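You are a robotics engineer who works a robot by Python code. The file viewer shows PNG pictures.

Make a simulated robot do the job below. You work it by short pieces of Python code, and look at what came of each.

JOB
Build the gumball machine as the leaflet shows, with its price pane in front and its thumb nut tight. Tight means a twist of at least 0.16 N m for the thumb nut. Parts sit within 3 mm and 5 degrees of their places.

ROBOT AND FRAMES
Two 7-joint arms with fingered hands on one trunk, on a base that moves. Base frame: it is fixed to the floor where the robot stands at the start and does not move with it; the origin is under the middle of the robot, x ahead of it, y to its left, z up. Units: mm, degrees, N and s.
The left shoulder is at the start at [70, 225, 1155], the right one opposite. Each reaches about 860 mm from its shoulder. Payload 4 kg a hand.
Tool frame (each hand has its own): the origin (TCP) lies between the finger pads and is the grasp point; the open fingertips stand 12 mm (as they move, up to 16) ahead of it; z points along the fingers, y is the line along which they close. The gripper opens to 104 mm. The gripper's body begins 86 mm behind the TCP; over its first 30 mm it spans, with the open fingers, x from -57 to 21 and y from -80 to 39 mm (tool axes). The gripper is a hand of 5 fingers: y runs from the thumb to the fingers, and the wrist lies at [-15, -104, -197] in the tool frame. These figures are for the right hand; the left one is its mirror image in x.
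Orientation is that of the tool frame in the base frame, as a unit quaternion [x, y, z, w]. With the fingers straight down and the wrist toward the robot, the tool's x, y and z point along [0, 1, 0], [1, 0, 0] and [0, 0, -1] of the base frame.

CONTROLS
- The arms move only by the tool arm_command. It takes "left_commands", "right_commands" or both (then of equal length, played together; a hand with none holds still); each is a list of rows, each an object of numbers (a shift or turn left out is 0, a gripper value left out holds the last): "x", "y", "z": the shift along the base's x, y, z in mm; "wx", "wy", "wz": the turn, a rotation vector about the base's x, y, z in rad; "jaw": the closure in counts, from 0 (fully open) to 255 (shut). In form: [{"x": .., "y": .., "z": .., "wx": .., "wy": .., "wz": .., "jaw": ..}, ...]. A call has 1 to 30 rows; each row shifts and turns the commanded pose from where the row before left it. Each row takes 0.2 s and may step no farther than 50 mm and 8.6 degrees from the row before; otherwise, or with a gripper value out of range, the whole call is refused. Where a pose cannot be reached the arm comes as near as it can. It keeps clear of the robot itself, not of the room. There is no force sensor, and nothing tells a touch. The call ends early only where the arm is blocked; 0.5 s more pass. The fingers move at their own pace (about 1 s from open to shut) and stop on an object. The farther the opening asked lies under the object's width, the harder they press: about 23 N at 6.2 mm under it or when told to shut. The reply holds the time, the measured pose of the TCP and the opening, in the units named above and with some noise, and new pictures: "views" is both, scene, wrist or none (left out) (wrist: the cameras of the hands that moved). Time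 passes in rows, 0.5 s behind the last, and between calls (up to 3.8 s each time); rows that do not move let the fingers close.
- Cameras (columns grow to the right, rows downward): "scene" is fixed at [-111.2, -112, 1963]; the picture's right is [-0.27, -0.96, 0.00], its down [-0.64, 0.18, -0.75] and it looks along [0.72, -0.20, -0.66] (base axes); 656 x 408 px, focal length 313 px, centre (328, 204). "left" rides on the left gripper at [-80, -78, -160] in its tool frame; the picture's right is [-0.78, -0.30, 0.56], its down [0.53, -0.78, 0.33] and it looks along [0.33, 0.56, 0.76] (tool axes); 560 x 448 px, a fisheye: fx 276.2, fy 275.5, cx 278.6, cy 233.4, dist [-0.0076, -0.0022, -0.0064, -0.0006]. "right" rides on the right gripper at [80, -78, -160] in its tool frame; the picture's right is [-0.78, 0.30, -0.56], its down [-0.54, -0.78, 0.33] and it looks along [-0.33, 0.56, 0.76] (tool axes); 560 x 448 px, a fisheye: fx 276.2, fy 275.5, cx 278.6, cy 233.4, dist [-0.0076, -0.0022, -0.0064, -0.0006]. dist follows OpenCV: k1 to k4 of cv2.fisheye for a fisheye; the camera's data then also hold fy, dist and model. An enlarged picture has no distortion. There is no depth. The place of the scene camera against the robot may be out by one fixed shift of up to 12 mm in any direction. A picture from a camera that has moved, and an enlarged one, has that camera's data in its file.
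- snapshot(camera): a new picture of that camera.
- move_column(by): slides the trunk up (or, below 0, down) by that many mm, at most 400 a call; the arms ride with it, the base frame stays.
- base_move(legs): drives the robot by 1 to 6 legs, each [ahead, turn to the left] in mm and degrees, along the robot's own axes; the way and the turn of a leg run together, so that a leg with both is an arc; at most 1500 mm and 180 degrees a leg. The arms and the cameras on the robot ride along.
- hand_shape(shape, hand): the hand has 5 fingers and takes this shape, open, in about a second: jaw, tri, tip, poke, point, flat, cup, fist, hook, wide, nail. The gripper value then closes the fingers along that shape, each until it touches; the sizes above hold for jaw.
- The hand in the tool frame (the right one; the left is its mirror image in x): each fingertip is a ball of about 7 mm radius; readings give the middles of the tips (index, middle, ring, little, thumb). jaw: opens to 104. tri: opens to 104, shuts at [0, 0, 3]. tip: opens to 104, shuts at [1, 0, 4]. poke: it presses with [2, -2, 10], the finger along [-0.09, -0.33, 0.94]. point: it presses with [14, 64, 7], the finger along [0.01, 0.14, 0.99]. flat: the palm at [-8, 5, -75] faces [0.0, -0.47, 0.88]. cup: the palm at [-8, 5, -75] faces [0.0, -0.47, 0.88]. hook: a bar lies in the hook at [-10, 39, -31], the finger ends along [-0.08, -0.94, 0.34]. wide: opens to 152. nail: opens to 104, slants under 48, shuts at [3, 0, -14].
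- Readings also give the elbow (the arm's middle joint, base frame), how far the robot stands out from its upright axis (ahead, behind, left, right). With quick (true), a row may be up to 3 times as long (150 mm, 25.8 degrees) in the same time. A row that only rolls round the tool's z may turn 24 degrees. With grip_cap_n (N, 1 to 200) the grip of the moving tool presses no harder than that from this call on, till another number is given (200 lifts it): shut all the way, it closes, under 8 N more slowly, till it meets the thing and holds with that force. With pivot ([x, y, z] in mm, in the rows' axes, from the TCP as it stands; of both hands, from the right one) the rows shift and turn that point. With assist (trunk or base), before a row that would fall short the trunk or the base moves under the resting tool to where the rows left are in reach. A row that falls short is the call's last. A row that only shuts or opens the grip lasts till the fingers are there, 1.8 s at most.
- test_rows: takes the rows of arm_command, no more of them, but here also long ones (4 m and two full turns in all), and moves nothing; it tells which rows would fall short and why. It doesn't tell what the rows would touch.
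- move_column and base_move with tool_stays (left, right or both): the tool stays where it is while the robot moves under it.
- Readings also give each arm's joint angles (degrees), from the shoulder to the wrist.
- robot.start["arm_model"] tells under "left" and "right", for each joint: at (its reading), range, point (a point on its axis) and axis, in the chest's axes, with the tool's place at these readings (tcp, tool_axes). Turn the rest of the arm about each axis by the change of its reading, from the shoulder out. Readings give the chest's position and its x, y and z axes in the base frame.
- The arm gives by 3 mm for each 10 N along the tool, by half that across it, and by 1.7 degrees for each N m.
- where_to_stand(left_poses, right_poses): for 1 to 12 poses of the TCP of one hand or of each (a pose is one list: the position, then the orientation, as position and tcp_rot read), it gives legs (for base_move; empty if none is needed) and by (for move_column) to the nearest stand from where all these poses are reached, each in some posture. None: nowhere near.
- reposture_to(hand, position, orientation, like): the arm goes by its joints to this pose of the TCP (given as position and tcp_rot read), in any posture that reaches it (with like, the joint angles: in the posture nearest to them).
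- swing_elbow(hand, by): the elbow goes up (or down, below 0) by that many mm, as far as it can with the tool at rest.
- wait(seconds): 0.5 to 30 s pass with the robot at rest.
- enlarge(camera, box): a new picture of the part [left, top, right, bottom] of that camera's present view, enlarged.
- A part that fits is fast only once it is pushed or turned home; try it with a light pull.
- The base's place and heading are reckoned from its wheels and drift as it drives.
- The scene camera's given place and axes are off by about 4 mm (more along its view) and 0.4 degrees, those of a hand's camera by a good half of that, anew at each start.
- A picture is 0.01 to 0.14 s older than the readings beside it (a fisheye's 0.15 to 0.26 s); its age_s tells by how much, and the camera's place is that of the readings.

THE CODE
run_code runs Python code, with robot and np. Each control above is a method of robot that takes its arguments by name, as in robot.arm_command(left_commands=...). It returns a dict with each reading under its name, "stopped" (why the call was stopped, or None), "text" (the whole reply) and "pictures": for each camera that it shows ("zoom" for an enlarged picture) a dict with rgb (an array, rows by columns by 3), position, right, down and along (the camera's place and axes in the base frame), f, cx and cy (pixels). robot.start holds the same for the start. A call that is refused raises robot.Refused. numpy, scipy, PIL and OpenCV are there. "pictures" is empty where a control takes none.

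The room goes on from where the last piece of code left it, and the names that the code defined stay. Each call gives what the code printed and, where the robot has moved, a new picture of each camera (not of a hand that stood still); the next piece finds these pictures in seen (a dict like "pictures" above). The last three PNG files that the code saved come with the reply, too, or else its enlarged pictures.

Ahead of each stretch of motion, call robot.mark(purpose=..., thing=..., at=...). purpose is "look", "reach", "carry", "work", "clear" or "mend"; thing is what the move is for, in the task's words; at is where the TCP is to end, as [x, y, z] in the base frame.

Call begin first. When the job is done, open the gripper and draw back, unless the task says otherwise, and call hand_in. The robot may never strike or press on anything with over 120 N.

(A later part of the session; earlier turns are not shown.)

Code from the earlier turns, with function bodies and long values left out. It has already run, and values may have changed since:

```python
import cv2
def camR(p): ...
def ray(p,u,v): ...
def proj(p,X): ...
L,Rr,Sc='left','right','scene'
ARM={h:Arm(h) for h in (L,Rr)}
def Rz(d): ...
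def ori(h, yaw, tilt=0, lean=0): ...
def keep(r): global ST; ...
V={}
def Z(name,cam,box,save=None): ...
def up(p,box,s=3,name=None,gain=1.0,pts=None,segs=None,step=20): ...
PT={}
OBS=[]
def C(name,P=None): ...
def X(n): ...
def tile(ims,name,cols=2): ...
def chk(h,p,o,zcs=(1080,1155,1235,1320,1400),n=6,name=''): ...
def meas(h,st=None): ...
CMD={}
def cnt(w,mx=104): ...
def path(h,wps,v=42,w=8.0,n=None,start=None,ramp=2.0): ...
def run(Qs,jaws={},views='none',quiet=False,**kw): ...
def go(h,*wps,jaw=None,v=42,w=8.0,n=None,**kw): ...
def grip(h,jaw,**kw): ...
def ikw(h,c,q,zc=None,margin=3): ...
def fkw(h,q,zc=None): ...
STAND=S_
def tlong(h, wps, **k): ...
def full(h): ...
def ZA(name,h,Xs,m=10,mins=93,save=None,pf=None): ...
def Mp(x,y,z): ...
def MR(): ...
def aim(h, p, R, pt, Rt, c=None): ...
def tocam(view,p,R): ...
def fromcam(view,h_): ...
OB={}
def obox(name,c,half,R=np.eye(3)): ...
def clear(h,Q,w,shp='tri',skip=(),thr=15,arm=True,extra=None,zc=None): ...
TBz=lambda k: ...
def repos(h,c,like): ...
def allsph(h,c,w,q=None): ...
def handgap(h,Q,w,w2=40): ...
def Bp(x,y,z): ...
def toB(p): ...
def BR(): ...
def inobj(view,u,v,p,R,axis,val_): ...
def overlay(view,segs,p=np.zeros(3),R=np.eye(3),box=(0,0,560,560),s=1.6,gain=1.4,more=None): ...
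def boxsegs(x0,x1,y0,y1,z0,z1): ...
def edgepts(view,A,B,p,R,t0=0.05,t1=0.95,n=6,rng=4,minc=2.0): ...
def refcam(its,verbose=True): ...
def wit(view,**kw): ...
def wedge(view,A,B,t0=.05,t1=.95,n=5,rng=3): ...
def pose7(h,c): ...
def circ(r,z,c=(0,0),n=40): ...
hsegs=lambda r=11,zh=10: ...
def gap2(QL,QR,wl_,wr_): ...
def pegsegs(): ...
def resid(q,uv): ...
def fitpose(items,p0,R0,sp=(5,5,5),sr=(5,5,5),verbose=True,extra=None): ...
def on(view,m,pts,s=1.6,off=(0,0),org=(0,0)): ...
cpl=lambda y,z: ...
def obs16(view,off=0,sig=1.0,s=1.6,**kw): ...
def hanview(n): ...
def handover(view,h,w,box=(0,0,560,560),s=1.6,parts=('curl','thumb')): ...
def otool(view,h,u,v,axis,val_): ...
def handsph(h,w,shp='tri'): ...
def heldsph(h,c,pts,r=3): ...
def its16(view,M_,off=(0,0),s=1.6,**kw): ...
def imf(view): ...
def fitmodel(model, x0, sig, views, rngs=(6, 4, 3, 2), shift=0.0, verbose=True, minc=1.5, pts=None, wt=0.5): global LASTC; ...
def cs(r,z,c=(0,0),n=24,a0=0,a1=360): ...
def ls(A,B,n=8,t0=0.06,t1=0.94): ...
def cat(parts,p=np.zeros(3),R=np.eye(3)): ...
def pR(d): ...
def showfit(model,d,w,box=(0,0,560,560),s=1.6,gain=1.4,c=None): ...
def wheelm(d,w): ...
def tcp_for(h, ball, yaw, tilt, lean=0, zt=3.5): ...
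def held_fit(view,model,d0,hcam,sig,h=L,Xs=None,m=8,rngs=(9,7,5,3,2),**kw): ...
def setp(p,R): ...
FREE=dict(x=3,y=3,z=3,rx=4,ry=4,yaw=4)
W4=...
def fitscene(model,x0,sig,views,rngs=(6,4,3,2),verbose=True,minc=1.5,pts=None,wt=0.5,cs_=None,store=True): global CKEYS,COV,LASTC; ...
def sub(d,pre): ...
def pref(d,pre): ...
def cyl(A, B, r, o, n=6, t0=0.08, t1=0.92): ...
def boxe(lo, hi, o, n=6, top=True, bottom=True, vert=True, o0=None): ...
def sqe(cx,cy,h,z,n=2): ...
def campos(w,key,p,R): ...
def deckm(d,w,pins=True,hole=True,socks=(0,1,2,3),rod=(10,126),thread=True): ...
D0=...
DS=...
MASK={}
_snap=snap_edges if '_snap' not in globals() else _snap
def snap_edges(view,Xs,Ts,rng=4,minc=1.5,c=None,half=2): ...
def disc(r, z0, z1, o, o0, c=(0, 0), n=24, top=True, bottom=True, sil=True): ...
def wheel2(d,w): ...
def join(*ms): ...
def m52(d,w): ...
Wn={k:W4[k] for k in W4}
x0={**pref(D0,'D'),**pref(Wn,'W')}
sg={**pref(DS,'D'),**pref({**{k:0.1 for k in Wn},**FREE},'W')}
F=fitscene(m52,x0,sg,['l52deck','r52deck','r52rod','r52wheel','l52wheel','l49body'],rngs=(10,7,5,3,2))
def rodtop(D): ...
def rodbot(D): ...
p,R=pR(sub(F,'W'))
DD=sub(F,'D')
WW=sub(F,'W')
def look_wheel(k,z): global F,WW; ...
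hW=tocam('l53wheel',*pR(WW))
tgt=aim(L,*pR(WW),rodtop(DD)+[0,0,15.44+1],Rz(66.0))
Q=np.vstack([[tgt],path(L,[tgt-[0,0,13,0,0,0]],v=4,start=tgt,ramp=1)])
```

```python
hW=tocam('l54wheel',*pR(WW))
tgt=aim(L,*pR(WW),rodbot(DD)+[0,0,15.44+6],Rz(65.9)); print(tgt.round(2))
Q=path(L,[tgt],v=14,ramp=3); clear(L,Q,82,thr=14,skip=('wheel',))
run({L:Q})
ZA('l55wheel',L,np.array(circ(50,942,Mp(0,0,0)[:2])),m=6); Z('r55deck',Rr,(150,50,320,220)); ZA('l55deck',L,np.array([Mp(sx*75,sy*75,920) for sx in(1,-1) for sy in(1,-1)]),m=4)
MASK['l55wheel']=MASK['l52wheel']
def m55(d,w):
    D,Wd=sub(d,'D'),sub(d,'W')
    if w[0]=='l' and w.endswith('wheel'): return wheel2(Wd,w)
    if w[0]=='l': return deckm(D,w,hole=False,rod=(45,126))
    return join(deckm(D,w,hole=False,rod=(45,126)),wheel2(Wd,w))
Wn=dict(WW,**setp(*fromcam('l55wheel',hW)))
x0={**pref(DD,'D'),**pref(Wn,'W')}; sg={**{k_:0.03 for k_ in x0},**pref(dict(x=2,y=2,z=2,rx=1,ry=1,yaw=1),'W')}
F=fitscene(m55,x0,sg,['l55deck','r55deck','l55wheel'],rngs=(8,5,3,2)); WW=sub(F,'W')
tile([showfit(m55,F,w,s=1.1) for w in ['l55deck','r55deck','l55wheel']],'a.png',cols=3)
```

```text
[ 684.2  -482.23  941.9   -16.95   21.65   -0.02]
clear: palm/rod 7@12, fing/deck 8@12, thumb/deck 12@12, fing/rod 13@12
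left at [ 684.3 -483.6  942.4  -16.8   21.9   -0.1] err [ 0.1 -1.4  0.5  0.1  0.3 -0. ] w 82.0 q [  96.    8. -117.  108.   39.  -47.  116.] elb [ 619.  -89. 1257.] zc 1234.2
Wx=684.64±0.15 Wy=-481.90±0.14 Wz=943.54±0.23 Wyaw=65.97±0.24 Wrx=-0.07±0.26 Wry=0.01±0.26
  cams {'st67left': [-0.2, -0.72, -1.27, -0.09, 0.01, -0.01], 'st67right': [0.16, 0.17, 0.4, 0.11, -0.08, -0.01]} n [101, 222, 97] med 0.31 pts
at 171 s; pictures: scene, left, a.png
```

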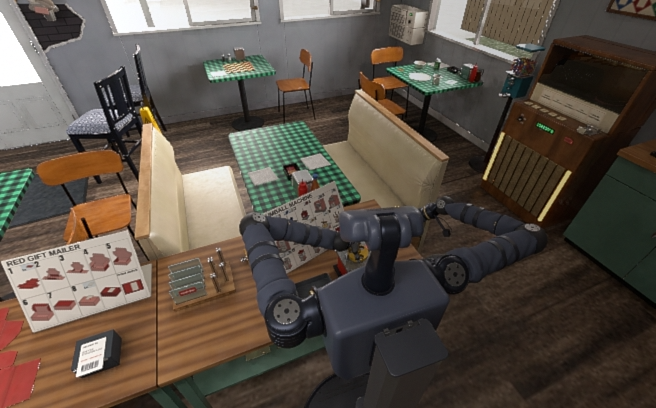

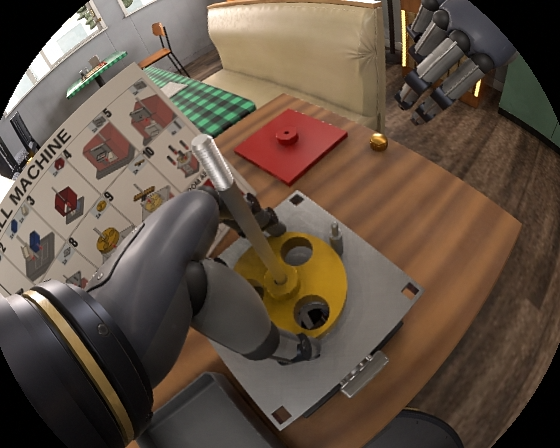

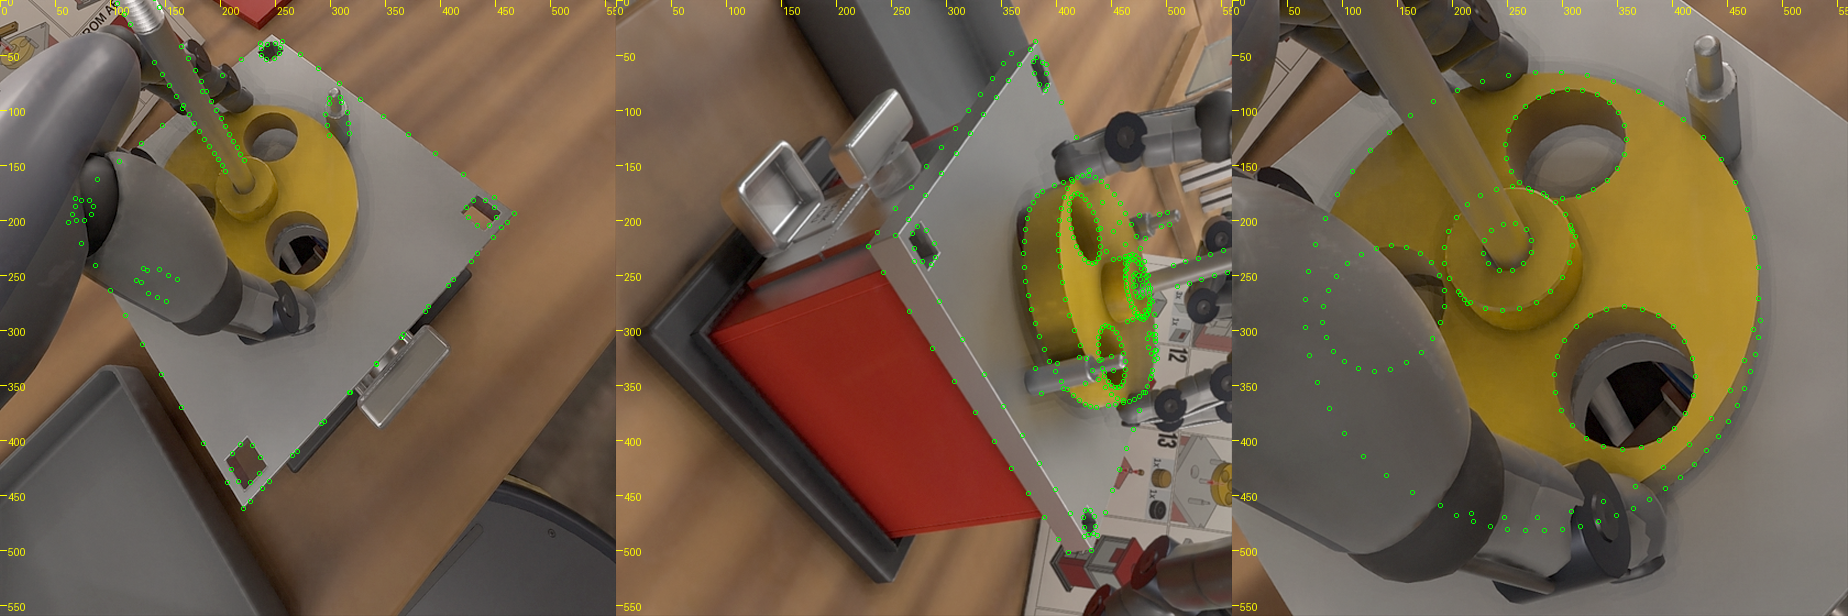

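```python
print([o for o in OBS if o[0].startswith('br')])
print({k:X(k).round(1) for k in PT if k.startswith('br') and PT[k]})
ims=[up(V[w],(0,0,560,560),1.5,gain=1.3,step=50) for w in ['l24brush','l24posts','l8post','l8pane']]
tile(ims,'a.png')
for w in ['l24brush','l24posts','l8post','l8pane','l0rack']: print(w,C(w)['position'].round(0),round(V[w]['f']),V[w]['rgb'].shape)
```

```text
[('brFL', 'l24brush', 171, 126, 1.0), ('brFR', 'l24brush', 261, 80, 1.0), ('brNR', 'l24brush', 347, 502, 1.0), ('brNL', 'l24brush', 237, 540, 1.0), ('brNRb', 'l24brush', 361, 520, 1.0)]
{'brFL': array([976.9,  -5.4, 789. ]), 'brFR': array([980.6, -28.5, 789. ]), 'brNL': array([860.7, -24. , 789. ]), 'brNR': array([864.4, -47.1, 789. ]), 'brNRb': array([864.4, -47.1, 780.4])}
l24brush [ 735. -126. 1021.] 1342 (560, 560, 3)
l24posts [ 735. -126. 1021.] 685 (560, 560, 3)
l8post [ 756.  145. 1046.] 337 (560, 560, 3)
l8pane [ 756.  145. 1046.] 200 (560, 560, 3)
l0rack [ 392.   58. 1219.] 978 (560, 560, 3)
at 171 s; pictures: a.png
```

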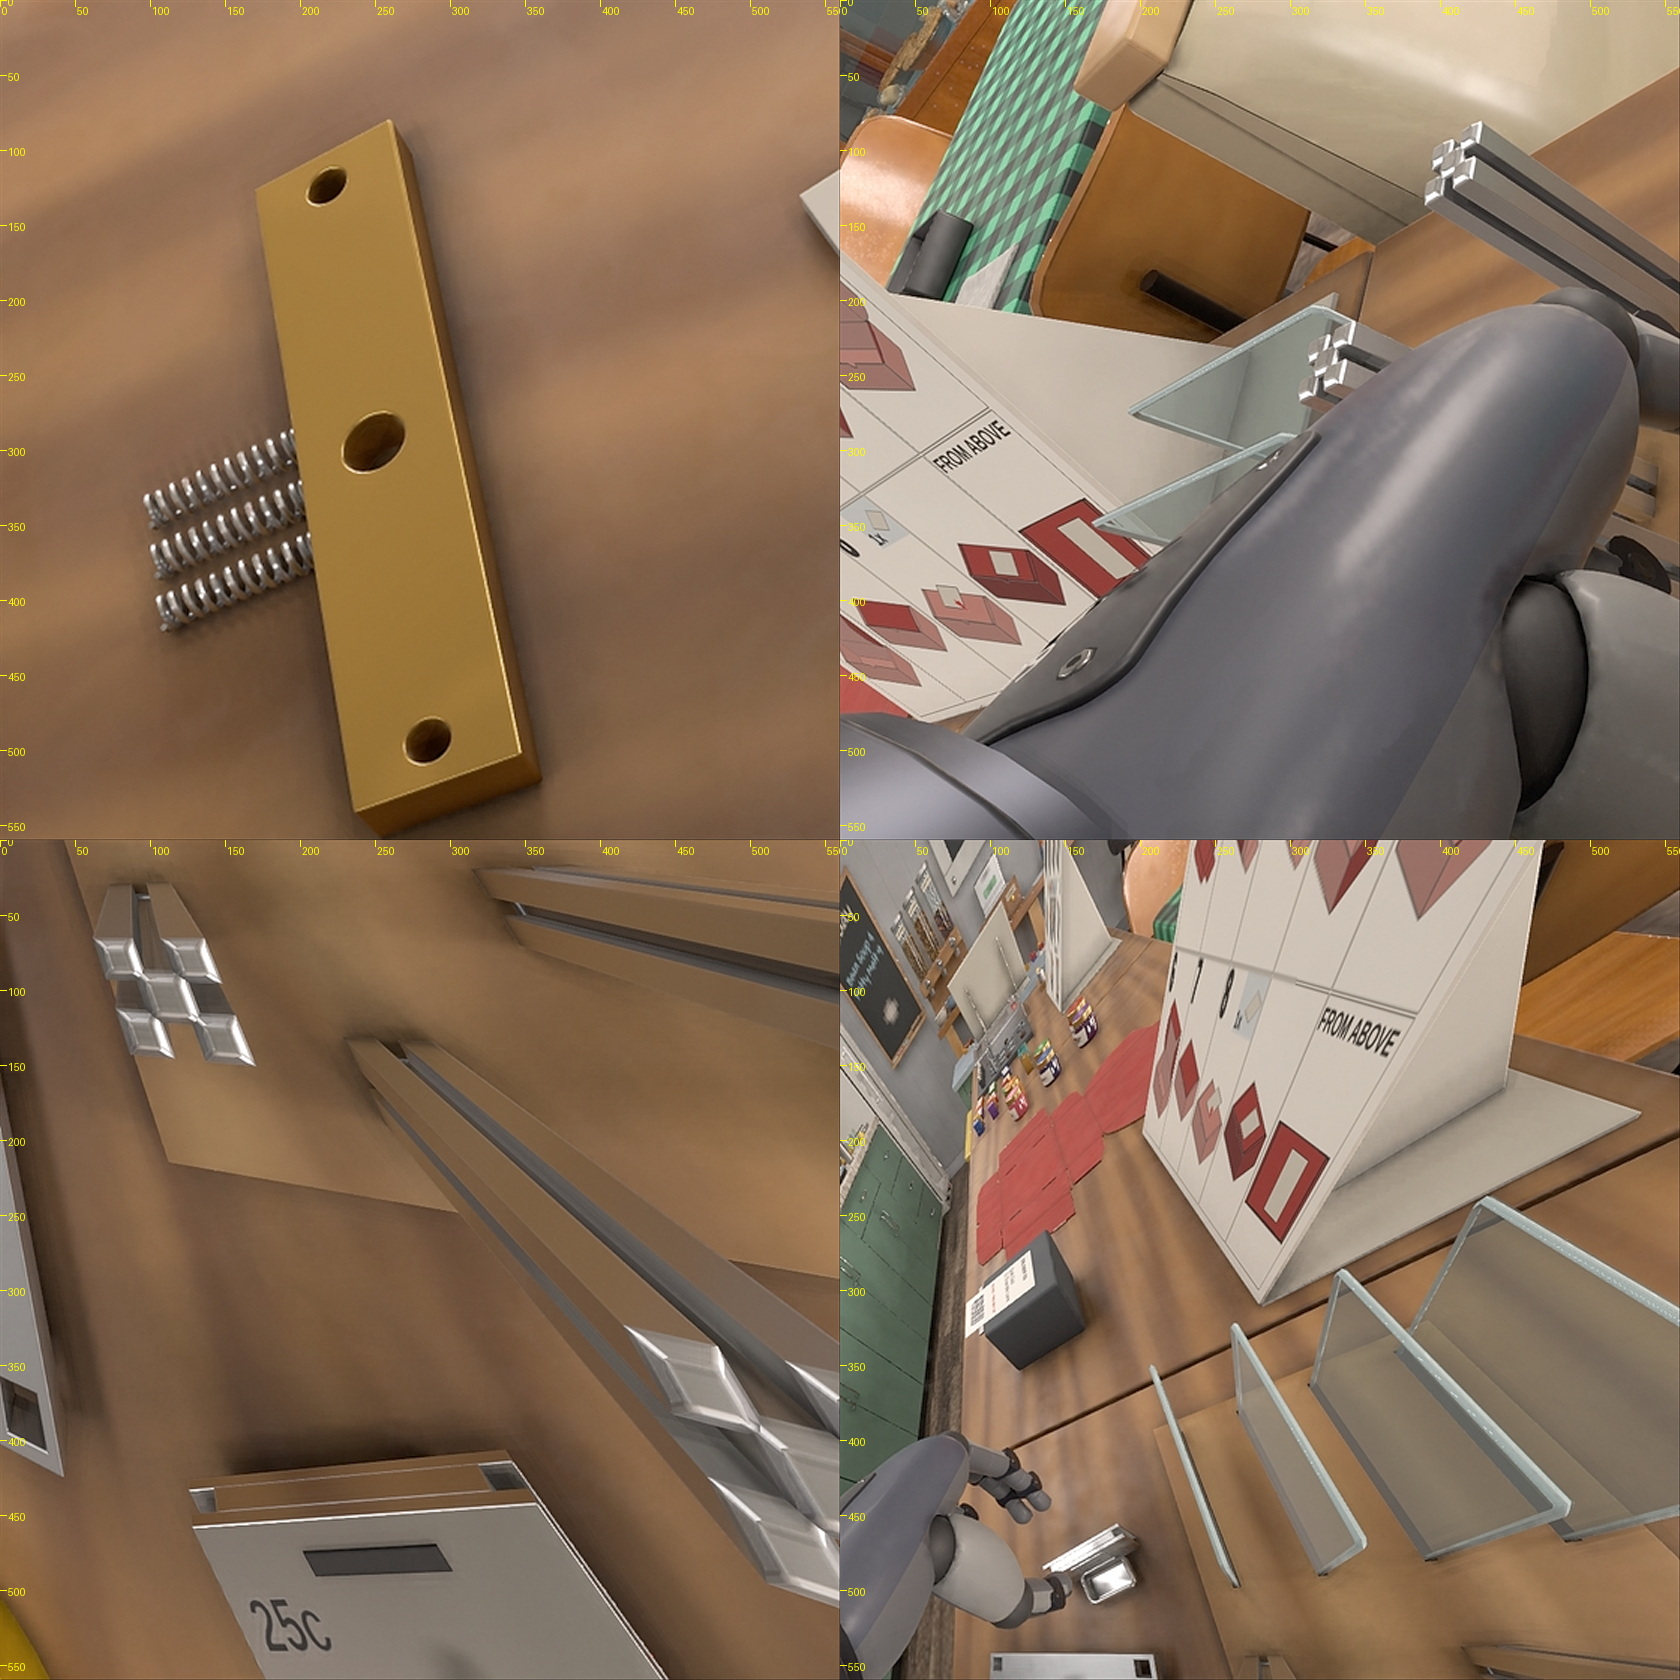

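```python
print(ST['text'])
print(OB['table'])
BRC=np.array([920.6,-26.2,789.0]); u=Rz(9.1)@[1,0,0]
zs=(1000,1080,1155,1235,1320)
for off,t in [(28,8),(28,0),(-28,-25),(-28,-35),(-35,-20),(0,-40)]:
    chk(L,(BRC+off*u).round(0),(-81,t,0),zcs=zs,name=f'pick {off}')
    chk(L,Mp(0,off,1090).round(0),(6,t,0),zcs=zs,name=f'top  {off}')
    chk(L,Mp(0,off,958).round(0),(6,t,0),zcs=zs,name=f'low  {off}')
```

```text
time_s: 170.5
left_position: [684.3, -483.6, 942.4]
left_tcp_rot: [0.788, 0.585, -0.153, 0.113]
left_gripper_width: 82.0
left_shape: tri
left_fingertips: [[-9.2, 46.5, 4.3], [9.6, 47.0, 3.5], [24.4, -3.9, -65.9], [37.0, -5.7, -71.3], [-0.1, -47.9, 3.1]]
left_joint angles: [95.5, 8.4, -116.6, 107.9, 39.3, -46.7, 116.0]
left_elbow: [619.4, -88.7, 1257.3]
right_position: [719.0, -699.0, 984.2]
right_tcp_rot: [-0.009, 0.966, 0.004, 0.259]
right_gripper_width: 66.3
right_shape: tri
right_fingertips: [[9.1, 41.1, 3.3], [-8.7, 41.7, 4.3], [-24.4, -6.6, -56.6], [-36.7, -7.8, -62.2], [-0.8, -42.0, 3.2]]
right_joint angles: [-49.2, 91.8, 35.3, 110.1, -56.6, 41.6, 82.1]
right_elbow: [350.8, -910.4, 1235.4]
left joints allow a turn about the tool's z of: [200.0, -120.0]
trunk travel left (down, up): [-729.0, 211.0]
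robot x, y, heading: [233.0, -360.7, 2.3]
stands out: [524.0, 270.0, 324.0, 618.0]
chest position: [233.4, -362.1, 1234.2]
chest axes: [[0.9992, 0.0404, -0.0002], [-0.0404, 0.9992, 0.0002], [0.0003, -0.0002, 1.0]]
(array([ 780., -200.,  760.]), array([300., 600.,  21.]), array([[ 0.99, -0.12,  0.  ],
       [ 0.12,  0.99,  0.  ],
       [ 0.  ,  0.  ,  1.  ]]))
pick 28 l [948. -22. 789.] (-81, 8, 0)   71   77   90  113  147  None
top  28 l [ 682. -455. 1090.] (6, 8, 0)  ok   ok   ok   ok   ok   [  82.    2.  -75.  109.   48. -108.  100.]
low  28 l [ 682. -455.  958.] (6, 8, 0)  ok   ok   ok   ok   ok   [  58.    3.  -78.  107.   22. -104.   92.]
pick 28 l [948. -22. 789.] (-81, 0, 0)   45   57   64   86  124  None
top  28 l [ 682. -455. 1090.] (6, 0, 0)  ok   ok   ok   ok   ok   [  90.   -1.  -81.  103.   55. -108.  100.]
low  28 l [ 682. -455.  958.] (6, 0, 0)  ok   ok   ok   ok   ok   [  65.   -1.  -83.  102.   29. -107.   93.]
pick -28 l [893. -31. 789.] (-81, -25, 0)  ok   ok   ok   ok     8  [  52.   35.  -59.   44.  107.  -50. -109.]
top  -28 l [ 688. -510. 1090.] (6, -25, 0)   35   26   24   24   25  None
low  -28 l [ 688. -510.  958.] (6, -25, 0)   24   24   25   24   37  None
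pick -28 l [893. -31. 789.] (-81, -35, 0)  ok   ok   ok   ok   ok   [  50.   41.  -66.   54.  116.  -36. -116.]
top  -28 l [ 688. -510. 1090.] (6, -35, 0)   61   54   53   54   55  None
low  -28 l [ 688. -510.  958.] (6, -35, 0)   53   54   55   54   60  None
pick -35 l [886. -32. 789.] (-81, -20, 0)  ok   ok   ok   ok    13  [  53.   33.  -57.   40.  104.  -56. -106.]
top  -35 l [ 689. -517. 1090.] (6, -20, 0)   29   38   17   16   16  None
low  -35 l [ 689. -517.  958.] (6, -20, 0)   17   16   16   16   32  None
pick 0 l [921. -26. 789.] (-81, -40, 0)  ok   ok   ok   ok     8  [  50.   37.  -64.   46.  121.  -36. -127.]
top  0 l [ 685. -483. 1090.] (6, -40, 0)   50   44   44   46   48  None
low  0 l [ 685. -483.  958.] (6, -40, 0)   43   45   48   48   45  None
at 171 s; pictures: none, as the robot has not moved
```

```python
import time
PS={'brP':((948,-22,792),(-81,4,0)),'brT':(Mp(0,28,1090),(6,6,0)),'brL':(Mp(0,28,958),(6,6,0)),
 'po3':((882,88,900),(7,0,0)),'po0':((755,115,900),(7,0,0)),'pa3':((875,252,890),(7,0,0)),'pa0':((740,235,890),(7,0,0)),
 'NR6':(Mp(-66,-66,1025),(6,0,0)),'FR6':(Mp(66,-66,1025),(6,0,0)),'NL6':(Mp(-66,66,1025),(6,0,0)),'FL6':(Mp(66,66,1025),(6,0,0)),
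 'NR84':(Mp(-66,-66,1025),(-84,0,0)),'FR84':(Mp(66,-66,1025),(-84,0,0)),
 'pF':(Mp(-66,0,1025),(6,0,0)),'pFt':(Mp(-66,0,1145),(6,0,0)),'pB':(Mp(66,0,1025),(6,0,0)),'pBt':(Mp(66,0,1145),(6,0,0)),'pR':(Mp(0,-66,1025),(-84,0,0)),'pRt':(Mp(0,-66,1145),(-84,0,0)),'pL':(Mp(0,66,1025),(-84,0,0)),'pLt':(Mp(0,66,1145),(-84,0,0))}
QS={}
def evalstand(st,zc,PS=PS,h=L):
    out={}; Rb=Rz(st[2])
    for k,(p,o) in PS.items():
        best=None
        for q0 in ([QS[k]] if k in QS else [])+[[82,2,-75,109,48,-100,100],[60,40,-60,60,100,-60,-60],[60,30,-60,80,40,-80,40]]:
            q,e,ea,el=ARM[h].ik(Rb.T@(np.array(p,float)-[st[0],st[1],zc]),Rb.T@ori(h,*o),q0,it=60,margin=4)
            if best is None or e+3*ea<best[0]: best=(e+3*ea,q)
            if best[0]<2: QS[k]=q; break
        out[k]=best
    return out
t0=time.time()
for st,zc in [((233,-361,2.3),1234),((233,-361,2.3),1155),((300,-358,2.3),1155),((300,-358,2.3),1100),((270,-360,-12),1155),((290,-360,-12),1155),((270,-360,-22),1155),((260,-300,-20),1155),((290,-310,-10),1155)]:
    o=evalstand(st,zc); print(st,zc,{k:round(v[0]) for k,v in o.items() if v[0]>2},round(time.time()-t0))
```

```text
(233, -361, 2.3) 1234 {'brP': 105, 'NR6': 4} 0
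(233, -361, 2.3) 1155 {'brP': 82} 0
(300, -358, 2.3) 1155 {'brP': 16, 'NR6': 50} 0
(300, -358, 2.3) 1100 {'brP': 21, 'NR6': 25} 0
(270, -360, -12) 1155 {'brP': 3} 0
(290, -360, -12) 1155 {} 0
(270, -360, -22) 1155 {} 0
(260, -300, -20) 1155 {} 0
(290, -310, -10) 1155 {} 1
at 171 s; pictures: none, as the robot has not moved
```

```python
def arc(st,d,a):
    th=np.radians(st[2]); A=np.radians(a); ch=d*np.sinc(A/2/np.pi); return (st[0]+ch*np.cos(th+A/2),st[1]+ch*np.sin(th+A/2),st[2]+a)
PS['waP']=((548,-151,790),(-20,0,0)); PS['waT']=(Mp(0,0,1085),(-20,0,0))
for d,a,zc in [(0,-25,1234),(0,-30,1155),(0,-25,1155),(40,-25,1234),(60,-20,1234),(60,-25,1234),(80,-15,1234),(80,-20,1234),(50,-20,1170),(60,-15,1155)]:
    st=arc(STAND,d,a); o=evalstand(st,zc); print(d,a,np.round(st),zc,{k:round(v[0]) for k,v in o.items() if v[0]>2},'brP q',o['brP'][1].round(0),'NR6',o['NR6'][1].round(0),'pa3',o['pa3'][1].round(0))
print(robot.where_to_stand(left_poses=[pose7(L,np.r_[PS[k][0],PS[k][1]]) for k in ['brP','brT','brL','pa3','po3','NR6','pFt','pRt','pL']])['text'].split('\n')[0])
```

```text
0 -25 [ 233. -361.  -23.] 1234 {'brP': 38} brP q [  59.   46.  -79.    6.  136.  -80. -111.] NR6 [ 101.    5. -102.  111.   70. -102.  134.] pa3 [ 55.  90. -93.  49. 140. -29. -35.]
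0 -30 [ 233. -361.  -28.] 1155 {'brP': 6, 'waP': 58} brP q [  61.   55.  -53.    9.  109.  -89. -106.] NR6 [ 109.   12.  -95.  114.   80. -108.  132.] pa3 [ 60. 103. -90.  56. 131. -36. -28.]
0 -25 [ 233. -361.  -23.] 1155 {'brP': 14, 'waP': 61} brP q [  67.   49.  -70.    7.  121.  -87. -106.] NR6 [ 109.    6.  -94.  110.   78. -106.  128.] pa3 [ 56.  97. -80.  56. 120. -38. -22.]
40 -25 [ 272. -368.  -23.] 1234 {'brP': 8, 'NL6': 8} brP q [  56.   48.  -70.    8.  129.  -82. -112.] NR6 [ 102.    1. -101.  115.   73. -104.  141.] pa3 [ 57.  97. -99.  58. 145. -25. -39.]
60 -20 [ 292. -369.  -18.] 1234 {} brP q [  59.   43.  -72.    7.  127.  -82. -111.] NR6 [ 102.   -6. -100.  113.   73. -105.  140.] pa3 [ 54.  95. -91.  62. 132. -25. -29.]
60 -25 [ 292. -372.  -23.] 1234 {'NL6': 17} brP q [  55.   56.  -86.   22.  145.  -76. -109.] NR6 [ 102.   -1. -100.  117.   75. -106.  144.] pa3 [  56.  100. -100.   61.  149.  -23.  -42.]
80 -15 [ 313. -368.  -13.] 1234 {} brP q [  62.   46.  -89.   23.  139.  -75. -106.] NR6 [ 102.  -12.  -98.  111.   73. -105.  140.] pa3 [ 46.  92. -78.  66. 119. -25. -20.]
80 -20 [ 312. -372.  -18.] 1234 {'NL6': 7} brP q [  58.   56.  -88.   31.  142.  -72. -106.] NR6 [ 101.   -8.  -99.  114.   75. -106.  144.] pa3 [ 45.  98. -86.  66. 139. -22. -34.]
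50 -20 [ 283. -368.  -18.] 1170 {'waP': 59} brP q [  67.   55.  -90.   30.  138.  -78. -100.] NR6 [ 107.   -3.  -92.  111.   79. -108.  134.] pa3 [ 43.  99. -71.  65. 122. -32. -20.]
60 -15 [ 293. -366.  -13.] 1155 {'waP': 76} brP q [ 71.  51. -91.  32. 135. -77. -97.] NR6 [ 109.   -8.  -90.  108.   80. -108.  131.] pa3 [ 42.  94. -61.  68. 108. -38. -12.]
legs: [[150.0, 0.0], [0.0, -15.0]]
at 171 s; pictures: scene
```

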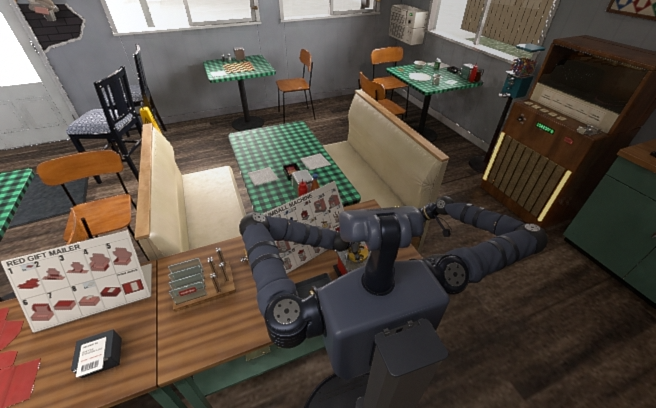

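```python
p=robot.start['pictures']['scene']; ps=full(Sc)
st=arc(STAND,80,-15)
segs=lambda c:[proj(c,np.array(circ(290,z,st[:2]))).tolist() for z in(0,200)]
tile([up(p,(120,180,460,408),2.7,gain=1.8,segs=segs(p),step=50),up(ps,(120,180,460,408),2.7,gain=1.8,segs=segs(ps),step=50)],'a.png')
print([ (k,V[k]['cam'],V[k]['st'],V[k]['rgb'].shape) for k in V if k[0]=='s'])
print(robot.start['text'][-900:])
```

```text
[('s0v47', 'right', -1, (560, 560, 3)), ('s0v49', 'left', -1, (560, 560, 3)), ('s0v50', 'scene', -1, (408, 656, 3)), ('s0v61', 'right', -1, (560, 560, 3)), ('s0v62', 'scene', -1, (408, 656, 3)), ('sB', 'scene', -1, (408, 656, 3)), ('sA', 'scene', -1, (408, 656, 3))]
, 145.1, 1059.0]
left_tcp_rot: [0.708, 0.707, -0.001, 0.0]
left_gripper_width: 103.8
left_shape: jaw
left_fingertips: [[-6.4, 57.9, 3.1], [11.4, 59.1, 4.5], [28.2, 60.3, -0.5], [42.1, 57.0, -19.5], [-0.3, -59.3, 1.8]]
left_joint angles: [70.7, 37.1, -45.9, 127.6, 55.7, -115.2, 65.2]
left_elbow: [333.9, 411.2, 1078.8]
right_position: [445.2, -229.5, 1015.9]
right_tcp_rot: [0.707, 0.707, 0.0, 0.001]
right_gripper_width: 103.9
right_shape: jaw
right_fingertips: [[5.4, 57.6, 3.2], [-10.5, 59.1, 3.6], [-28.0, 58.9, -0.2], [-43.4, 57.3, -19.4], [-0.1, -59.3, 2.2]]
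right_joint angles: [70.9, 63.9, -54.8, 136.0, 62.5, -93.6, 63.8]
right_elbow: [223.9, -514.0, 1114.7]
trunk travel left (down, up): [-650.0, 290.0]
robot x, y, heading: [-2.5, -0.2, 0.1]
stands out: [546.0, 270.0, 490.0, 586.0]
chest position: [-0.3, 0.7, 1154.8]
chest axes: [[1.0, 0.0, -0.0002], [0.0, 1.0, 0.0], [0.0002, 0.0, 1.0]]
at 171 s; pictures: a.png
```

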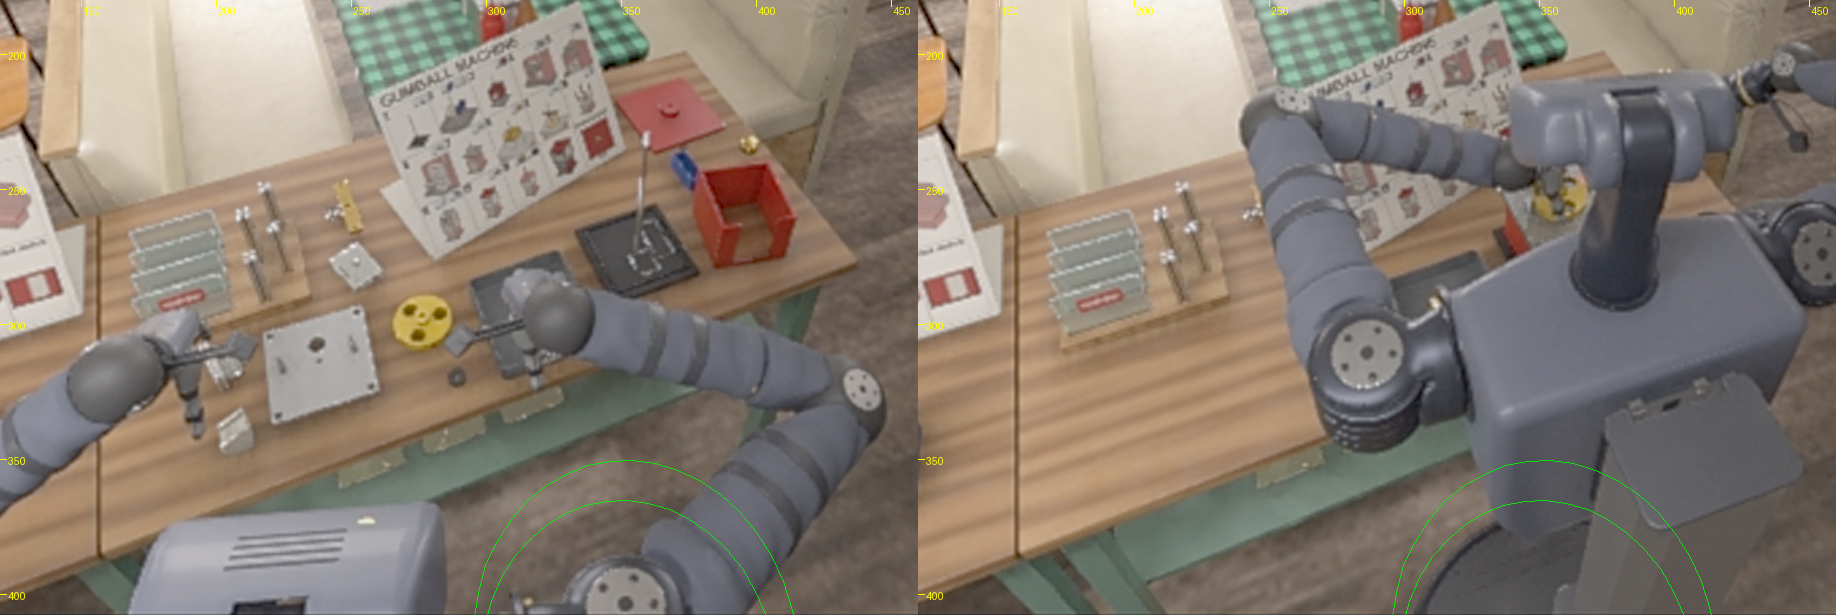

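```python
st=arc(STAND,85,-15); o=evalstand(st,1234); print(np.round(st))
for k,v in o.items(): print(k,round(v[0]),v[1].round(0))
# right arm with tool_stays
q=np.array(ST['right_joint angles']); S0=STAND
for t in (0.33,0.66,1):
    STAND=arc(S0,85*t,-15*t); r=ikw(Rr,CMD[Rr],q,margin=0); q=r[0]; print(q.round(0),np.round(r[1:3],1))
STAND=S0
```

```text
[ 318. -369.  -13.]
brP 0 [  61.   48.  -89.   27.  139.  -73. -105.]
brT 0 [ 104.   13.  -90.  131.   73. -106.  135.]
brL 0 [  83.   12. -102.  129.   46. -108.  136.]
po3 0 [ 53.  94. -80.  99.  59. -32.  46.]
po0 0 [ 50. 113. -92. 115.  43. -19.  61.]
pa3 0 [ 38.  93. -71.  67. 121. -24. -21.]
pa0 0 [  62.  113. -104.   93.  118.  -14.  -21.]
NR6 0 [ 102.  -13.  -99.  111.   74. -104.  141.]
FR6 0 [  89.    2.  -91.  103.   55. -107.  114.]
NL6 0 [ 104.    2. -100.  138.   76. -106.  154.]
FL6 0 [  91.   24.  -93.  128.   57. -107.  119.]
NR84 0 [ 86.  15. -89. 122.  64. -62.  41.]
FR84 0 [ 83.  23. -84. 104.  78. -58.  11.]
pF 0 [ 103.   -5.  -99.  125.   75. -106.  147.]
pFt 0 [ 122.   -1.  -87.  122.   94. -104.  138.]
pB 0 [  90.   13.  -92.  116.   57. -107.  118.]
pBt 0 [ 109.   13.  -88.  113.   76. -106.  114.]
pR 0 [ 85.  20. -87. 114.  71. -59.  26.]
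pRt 0 [ 90.  17. -70. 111.  83. -74.  23.]
pL 0 [ 81.  45. -83. 134.  74. -60.  20.]
pLt 0 [ 86.  40. -62. 130.  92. -76.  20.]
waP 2 [  41.   78. -133.  140.  -42.  -67.  111.]
waT 0 [  89.   13.  -79.  129.   59. -108.   99.]
[-51.  98.  34. 112. -53.  37.  80.] [0. 0.]
[-54. 104.  35. 115. -50.  34.  79.] [0. 0.]
[-57. 110.  37. 117. -48.  31.  78.] [0. 0.]
at 171 s; pictures: none, as the robot has not moved
```

```python
tgt=CMD[L]+[0,0,-7.7,-0.2,0,0]
go(L,tgt,v=4)
Z('r56deck',Rr,(150,50,320,220)); ZA('l56wheel',L,np.array(circ(50,936,Mp(0,0,0)[:2])),m=6); ZA('l56deck',L,np.array([Mp(sx*75,sy*75,920) for sx in(1,-1) for sy in(1,-1)]),m=4); MASK['l56wheel']=MASK['l52wheel']
hW=tocam('l55wheel',*pR(WW)); Wn=dict(WW,**setp(*fromcam('l56wheel',hW)))
x0={**pref(DD,'D'),**pref(Wn,'W')}; sg={**{k_:0.03 for k_ in x0},**pref(dict(x=2,y=2,z=2,rx=1,ry=1,yaw=1),'W')}
F=fitscene(m55,x0,sg,['l56deck','r56deck','l56wheel'],rngs=(8,5,3,2)); WW=sub(F,'W')
obox('wheel',Mp(0,0,928),(31,31,7.8),MR())
c0=CMD[L].copy(); wp=[c0+[0,0,30,0,0,0],c0+[2,14,66,0,0,0],(712,-380,1035,-28,18,0),(735,-230,1045,-46,12,0)]
Q=path(L,wp,v=40,ramp=3); clear(L,Q,98,thr=30); print(tlong(L,wp))
if WW['z']<937:
    robot.mark(purpose='clear',thing='wheel',at=[735,-230,1045])
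    grip(L,cnt(98,102))
    run({L:Q},{L:[cnt(98,102)]*5+[cnt(44,102)]})
    Z('r57deck',Rr,(150,50,320,220)); ZA('l57deck',L,np.array([Mp(sx*75,sy*75,920) for sx in(1,-1) for sy in(1,-1)]+[Mp(0,0,1075)]),m=4)
    tile([up(V[w],(0,0,560,560),1.6,gain=1.3,step=50) for w in('r57deck','l57deck')],'a.png')
```

```text
left at [ 685.1 -482.2  936.8  -16.6   22.1    0.2] err [0.9 0.  2.6 0.5 0.5 0.2] w 81.7 q [  95.    8. -118.  108.   38.  -46.  117.] elb [ 623.  -93. 1253.] zc 1234.2
Wx=684.98±0.14 Wy=-481.66±0.14 Wz=936.78±0.22 Wyaw=65.97±0.21 Wrx=-0.01±0.24 Wry=-0.06±0.23
  cams {'st68left': [0.29, -0.44, -0.12, -0.07, -0.08, -0.04], 'st68right': [0.58, 0.26, 0.43, 0.14, -0.16, -0.06]} n [102, 231, 107] med 0.24 pts 
clear: palm/rod 7@0, fing/deck 7@0, fing/wheel 10@0, thumb/deck 11@0, fing/rod 13@0, curl/pinL 14@0, thumb/wheel 15@0, thumb/rod 16@0, curl/wheel 21@0, fing/bodyB 22@0, thumb/plates 26@0, thumb/bodyFL 27@0, curl/rod 28@0
10 rows: every row is in reach
left at [ 684.3 -482.7  934.2  -16.7   21.9    0.2] err [ 0.1 -0.5 -0.   0.5  0.2  0.3] w 97.5 q [  95.    8. -118.  107.   38.  -46.  117.] elb [ 625.  -92. 1251.] zc 1234.2
tips [[-8.7, 54.3, 3.3], [8.4, 61.3, 2.2], [25.3, -6.3, -57.3], [35.6, -7.6, -62.1], [-0.2, -57.8, 2.3]] 
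left at [ 734.3 -230.1 1044.7  -46.1   12.1   -0.1] err [-0.7 -0.1 -0.3 -0.1  0.1 -0.1] w 45.6 q [ 110.   49. -116.  108.  109.  -38.    5.] elb [ 502.  113. 1305.] zc 1233.6
at 176 s; pictures: scene, left, a.png
```

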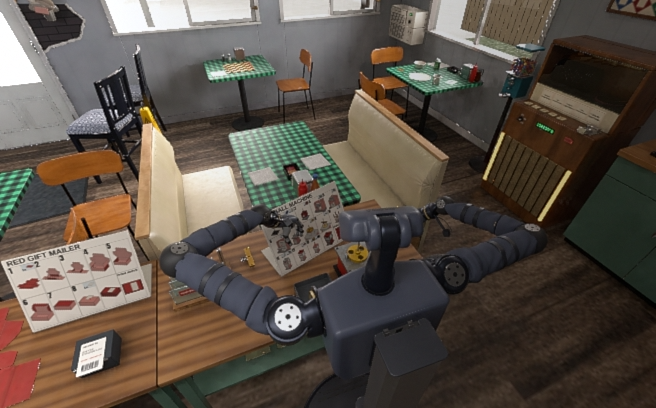

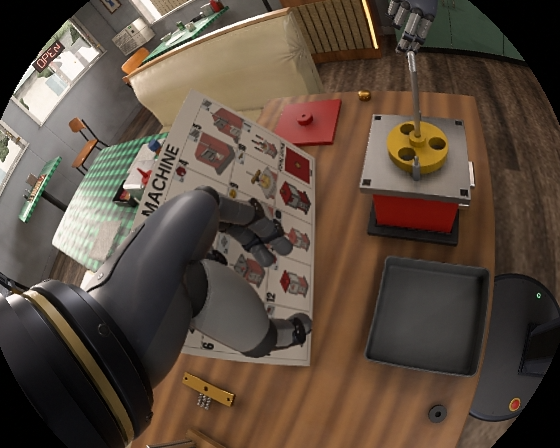

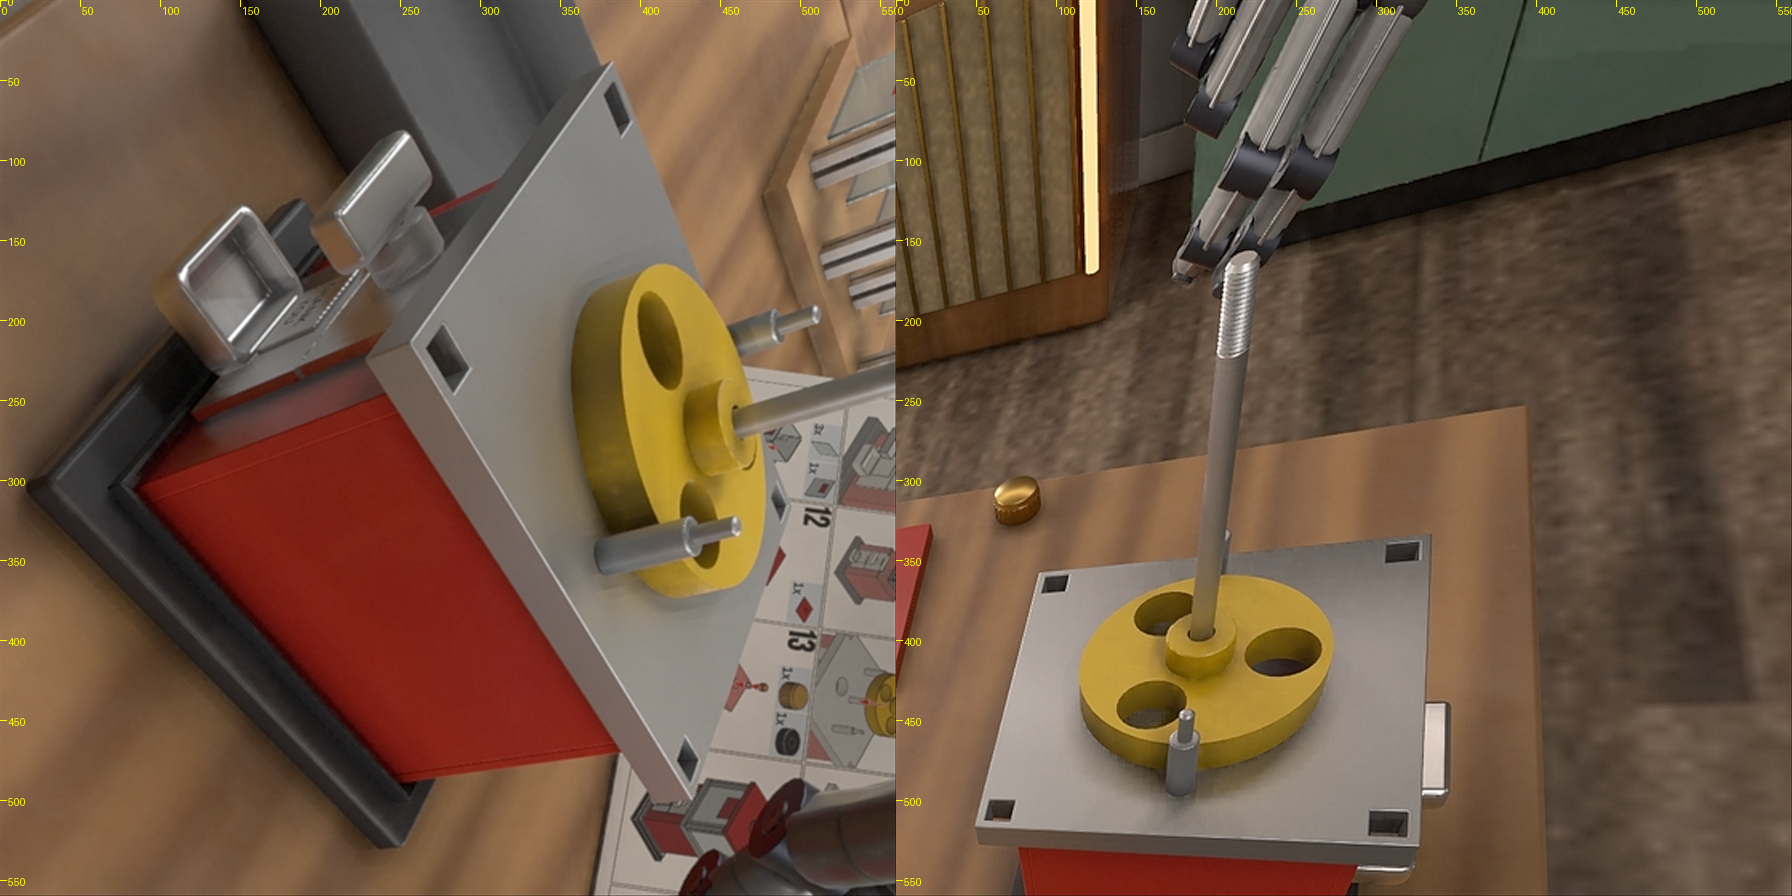

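```python
Z('l57top',L,(352,108,482,238)); Z('l57brush',L,(165,345,258,438)); Z('l57nut',L,(290,60,383,153))
def m57(d,w): return join(deckm(sub(d,'D'),w,hole=False,rod=(35,126)),wheel2(sub(d,'W'),w))
x0={**pref(DD,'D'),**pref(dict(WW,z=936),'W')}; sg={**{k_:0.1 for k_ in x0},**pref(dict(x=2,y=2,z=2,rx=1,ry=1,yaw=3),'W'),**pref(dict(x=1,y=1,z=.5,yaw=1,tx=.5,ty=.5,bx=.5,by=.5),'D')}
F=fitscene(m57,x0,sg,['l57deck','r57deck','l57top'],rngs=(8,5,3,2))
tile([showfit(m57,F,'l57top'),up(V['l57brush'],(0,0,560,560),1.6,gain=1.3,step=50)],'a.png')
```

```text
Dx=683.77±0.54 Dy=-481.60±0.51 Dz=920.26±0.41 Dyaw=5.60±0.12 Dtx=0.15±0.32 Dty=-0.68±0.49 Dbx=-0.05±0.28 Dby=-0.56±0.46 Wx=683.71±0.53 Wy=-481.31±0.53 Wz=936.52±0.41 Wyaw=65.63±0.30 Wrx=-0.09±0.20 Wry=0.02±0.21
  cams {'st70left': [-0.48, -0.5, 0.26, -0.02, 0.16, 0.25], 'st70right': [0.05, -0.24, -0.07, 0.01, -0.04, 0.0]} n [284, 249, 269] med 0.19 pts
at 176 s; pictures: a.png
```

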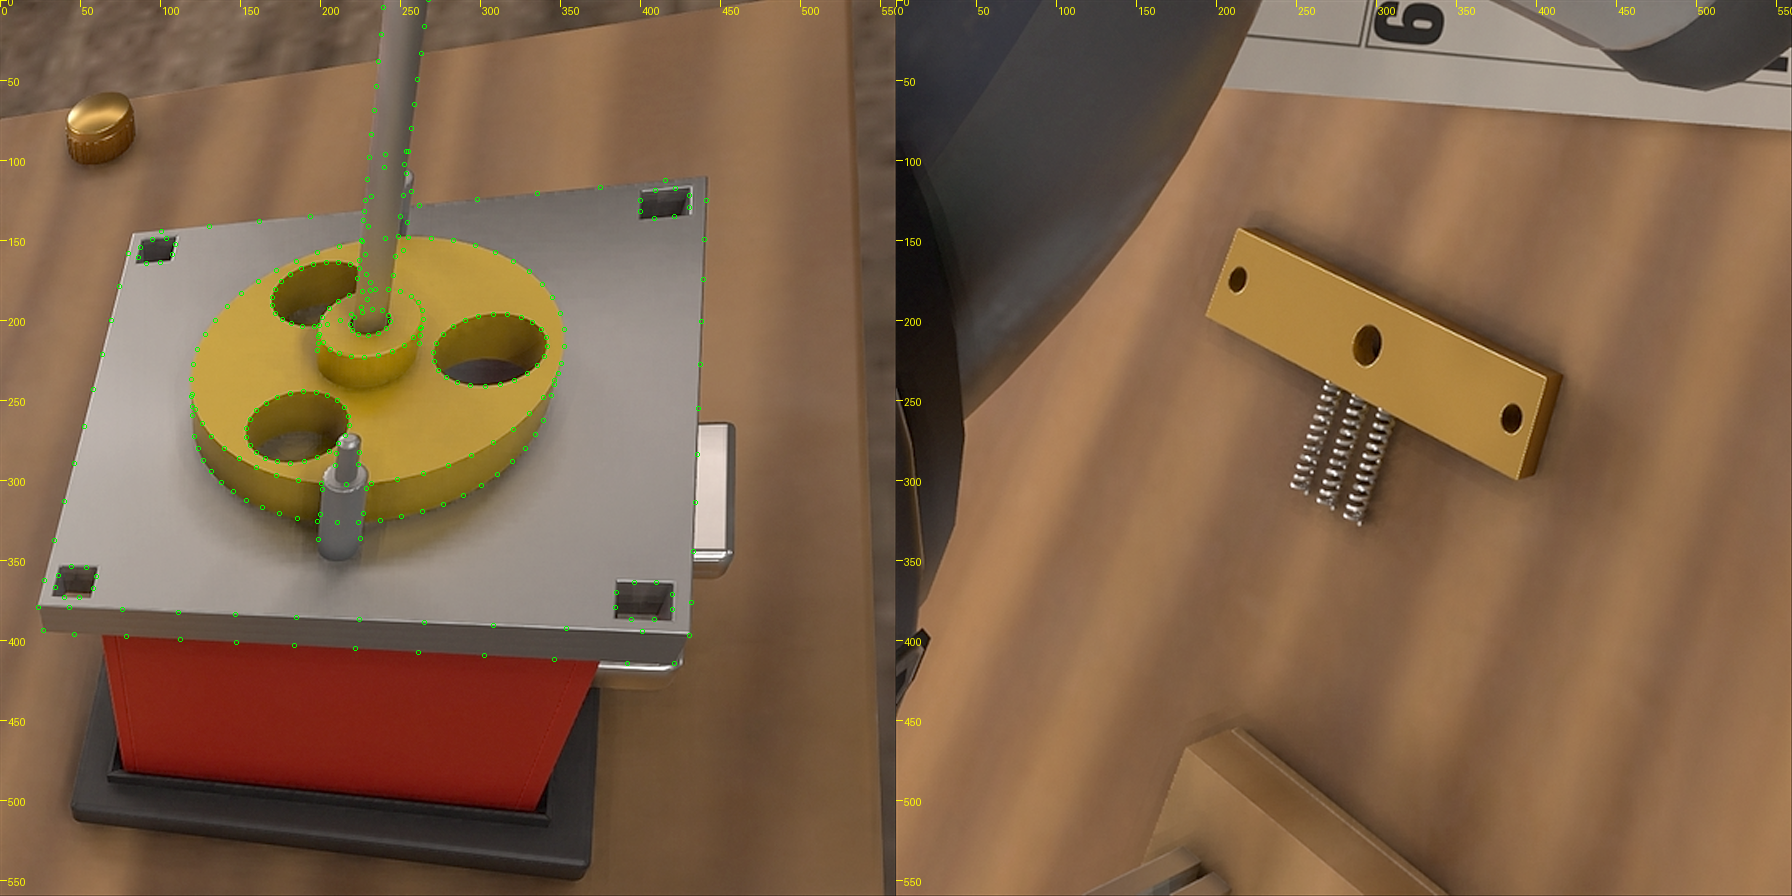

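```python
DD=sub(F,'D'); WW=sub(F,'W')
def brushm(d,w):
    p,R=pR(d); o,o0=campos(w,'brush',p,R); a,b=d['a'],d['b']   # x along the bar, +y the springs' side, origin on the top face
    parts=boxe((-a,-b,-d['t']),(a,b,0),o,n=(12,4,2),o0=o0)
    if o0[2]>25: parts+=[cs(d['rc'],0,n=10)]+[cs(d['re'],0,(s*d['e'],0),n=8) for s in(1,-1)]
    return cat(parts,p,R)
B0=dict(x=920.6,y=-26.2,z=789.2,yaw=9.1,a=58.8,b=11.7,t=8.6,rc=5.2,re=3.4,e=52.2)
BB=fitscene(brushm,B0,dict(x=3,y=3,z=1,yaw=2,a=1,b=1,t=1,rc=1,re=1,e=1),['l24brush','l57brush'],rngs=(9,6,4,2),store=False)
robot.mark(purpose='reach',thing='brush bar',at=[948,-22,792])
r=keep(robot.base_move(legs=[[85,-15]],tool_stays='both')); print(r['text'])
```

```text
x=920.22±1.07 y=-25.94±0.91 z=789.35±0.91 yaw=8.89±0.15 a=59.00±0.29 b=11.98±0.09 t=8.46±0.39 rc=4.79±0.16 re=3.21±0.12 e=52.05±0.28
  cams {'st34left': [0.2, -0.15, 0.06, -0.03, -0.1, -0.08], 'st70left': [0.06, 0.14, -0.17, 0.13, 0.07, 0.08]} n [74, 70] med 0.16 pts 
time_s: 179.1
left_position: [735.3, -228.8, 1045.0]
left_tcp_rot: [0.922, 0.372, -0.096, 0.04]
left_gripper_width: 45.6
left_shape: tri
left_fingertips: [[-9.4, 30.2, 3.8], [8.9, 29.1, 2.9], [24.9, -7.2, -55.0], [35.6, -7.8, -60.9], [-0.5, -30.1, 3.2]]
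left_joint angles: [123.2, 87.6, -123.3, 137.3, 90.0, -50.1, 20.5]
left_elbow: [540.6, 147.0, 1238.6]
right_position: [720.5, -702.0, 985.7]
right_tcp_rot: [-0.005, 0.966, 0.003, 0.258]
right_gripper_width: 66.3
right_shape: tri
right_fingertips: [[9.1, 41.1, 3.3], [-8.7, 41.7, 4.3], [-24.4, -6.6, -56.6], [-36.7, -7.8, -62.2], [-0.8, -42.0, 3.2]]
right_joint angles: [-56.5, 109.9, 37.1, 117.2, -47.6, 30.8, 78.2]
right_elbow: [375.7, -925.5, 1287.6]
trunk travel left (down, up): [-728.0, 212.0]
robot x, y, heading: [316.8, -370.8, -12.9]
stands out: [489.0, 270.0, 623.0, 608.0]
chest position: [317.2, -368.0, 1233.2]
chest axes: [[0.9747, -0.2236, 0.0001], [0.2236, 0.9747, -0.0003], [0.0, 0.0003, 1.0]]
at 179 s; pictures: scene
```

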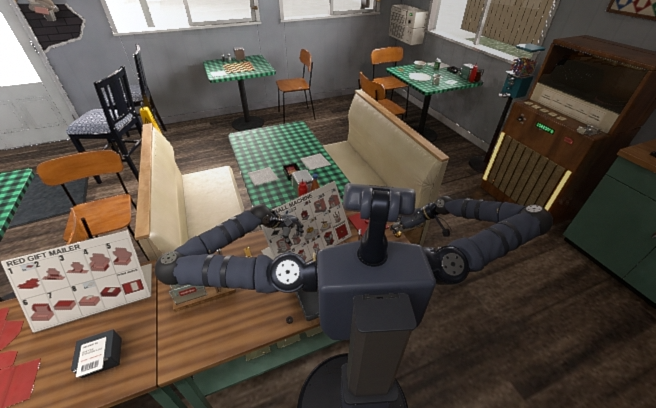

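```python
STAND=(317.0,-369.5,-12.92)
for h in (L,Rr):
    p,R,_=fkw(h,ST[h+'_joint angles']); print(h,(p-ST[h+'_position']).round(1),(meas(h)-CMD[h]).round(1))
Z('l58top',L,(352,108,482,238)); Z('l58brush',L,(165,345,258,438)); Z('l58nut',L,(290,60,383,153)); Z('r58deck',Rr,(150,50,320,220)); ZA('l58deck',L,np.array([Mp(sx*75,sy*75,920) for sx in(1,-1) for sy in(1,-1)]+[Mp(0,0,1075)]),m=4)
def m58(d,w):
    if w.endswith('brush'): return brushm(sub(d,'B'),w)
    return deckm(sub(d,'D'),w,hole=False,rod=(35,126))
x0={**pref(DD,'D'),**pref(BB,'B')}; sg={**{k_:0.05 for k_ in x0},**pref(dict(x=5,y=5,z=.5,yaw=2),'B'),**pref(dict(x=5,y=5,z=.5,yaw=1),'D')}
F=fitscene(m58,x0,sg,['l58deck','r58deck','l58top','l58brush'],rngs=(14,10,7,5,3,2))
tile([showfit(m58,F,w,s=1.1) for w in ['l58top','r58deck','l58brush']],'a.png',cols=3)
```

```text
left [-0.1 -2.5  1.1] [ 0.3  1.2  0.  -0.  -0.1  0.1]
right [-2.8  0.5  0.8] [ 0.5 -2.   0.7 -0.4  0.1  0.2]
Dx=684.78±0.61 Dy=-481.66±0.61 Dz=920.32±0.42 Dyaw=5.97±0.11 Bx=919.37±1.08 By=-24.37±0.99 Bz=789.35±0.49 Byaw=9.27±0.21
  cams {'st71left': [0.03, 0.14, -0.16, -0.06, -0.05, -0.07], 'st71right': [-0.14, 0.23, 0.07, 0.06, 0.05, 0.06]} n [113, 102, 107, 73] med 0.16 pts
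at 179 s; pictures: a.png
```

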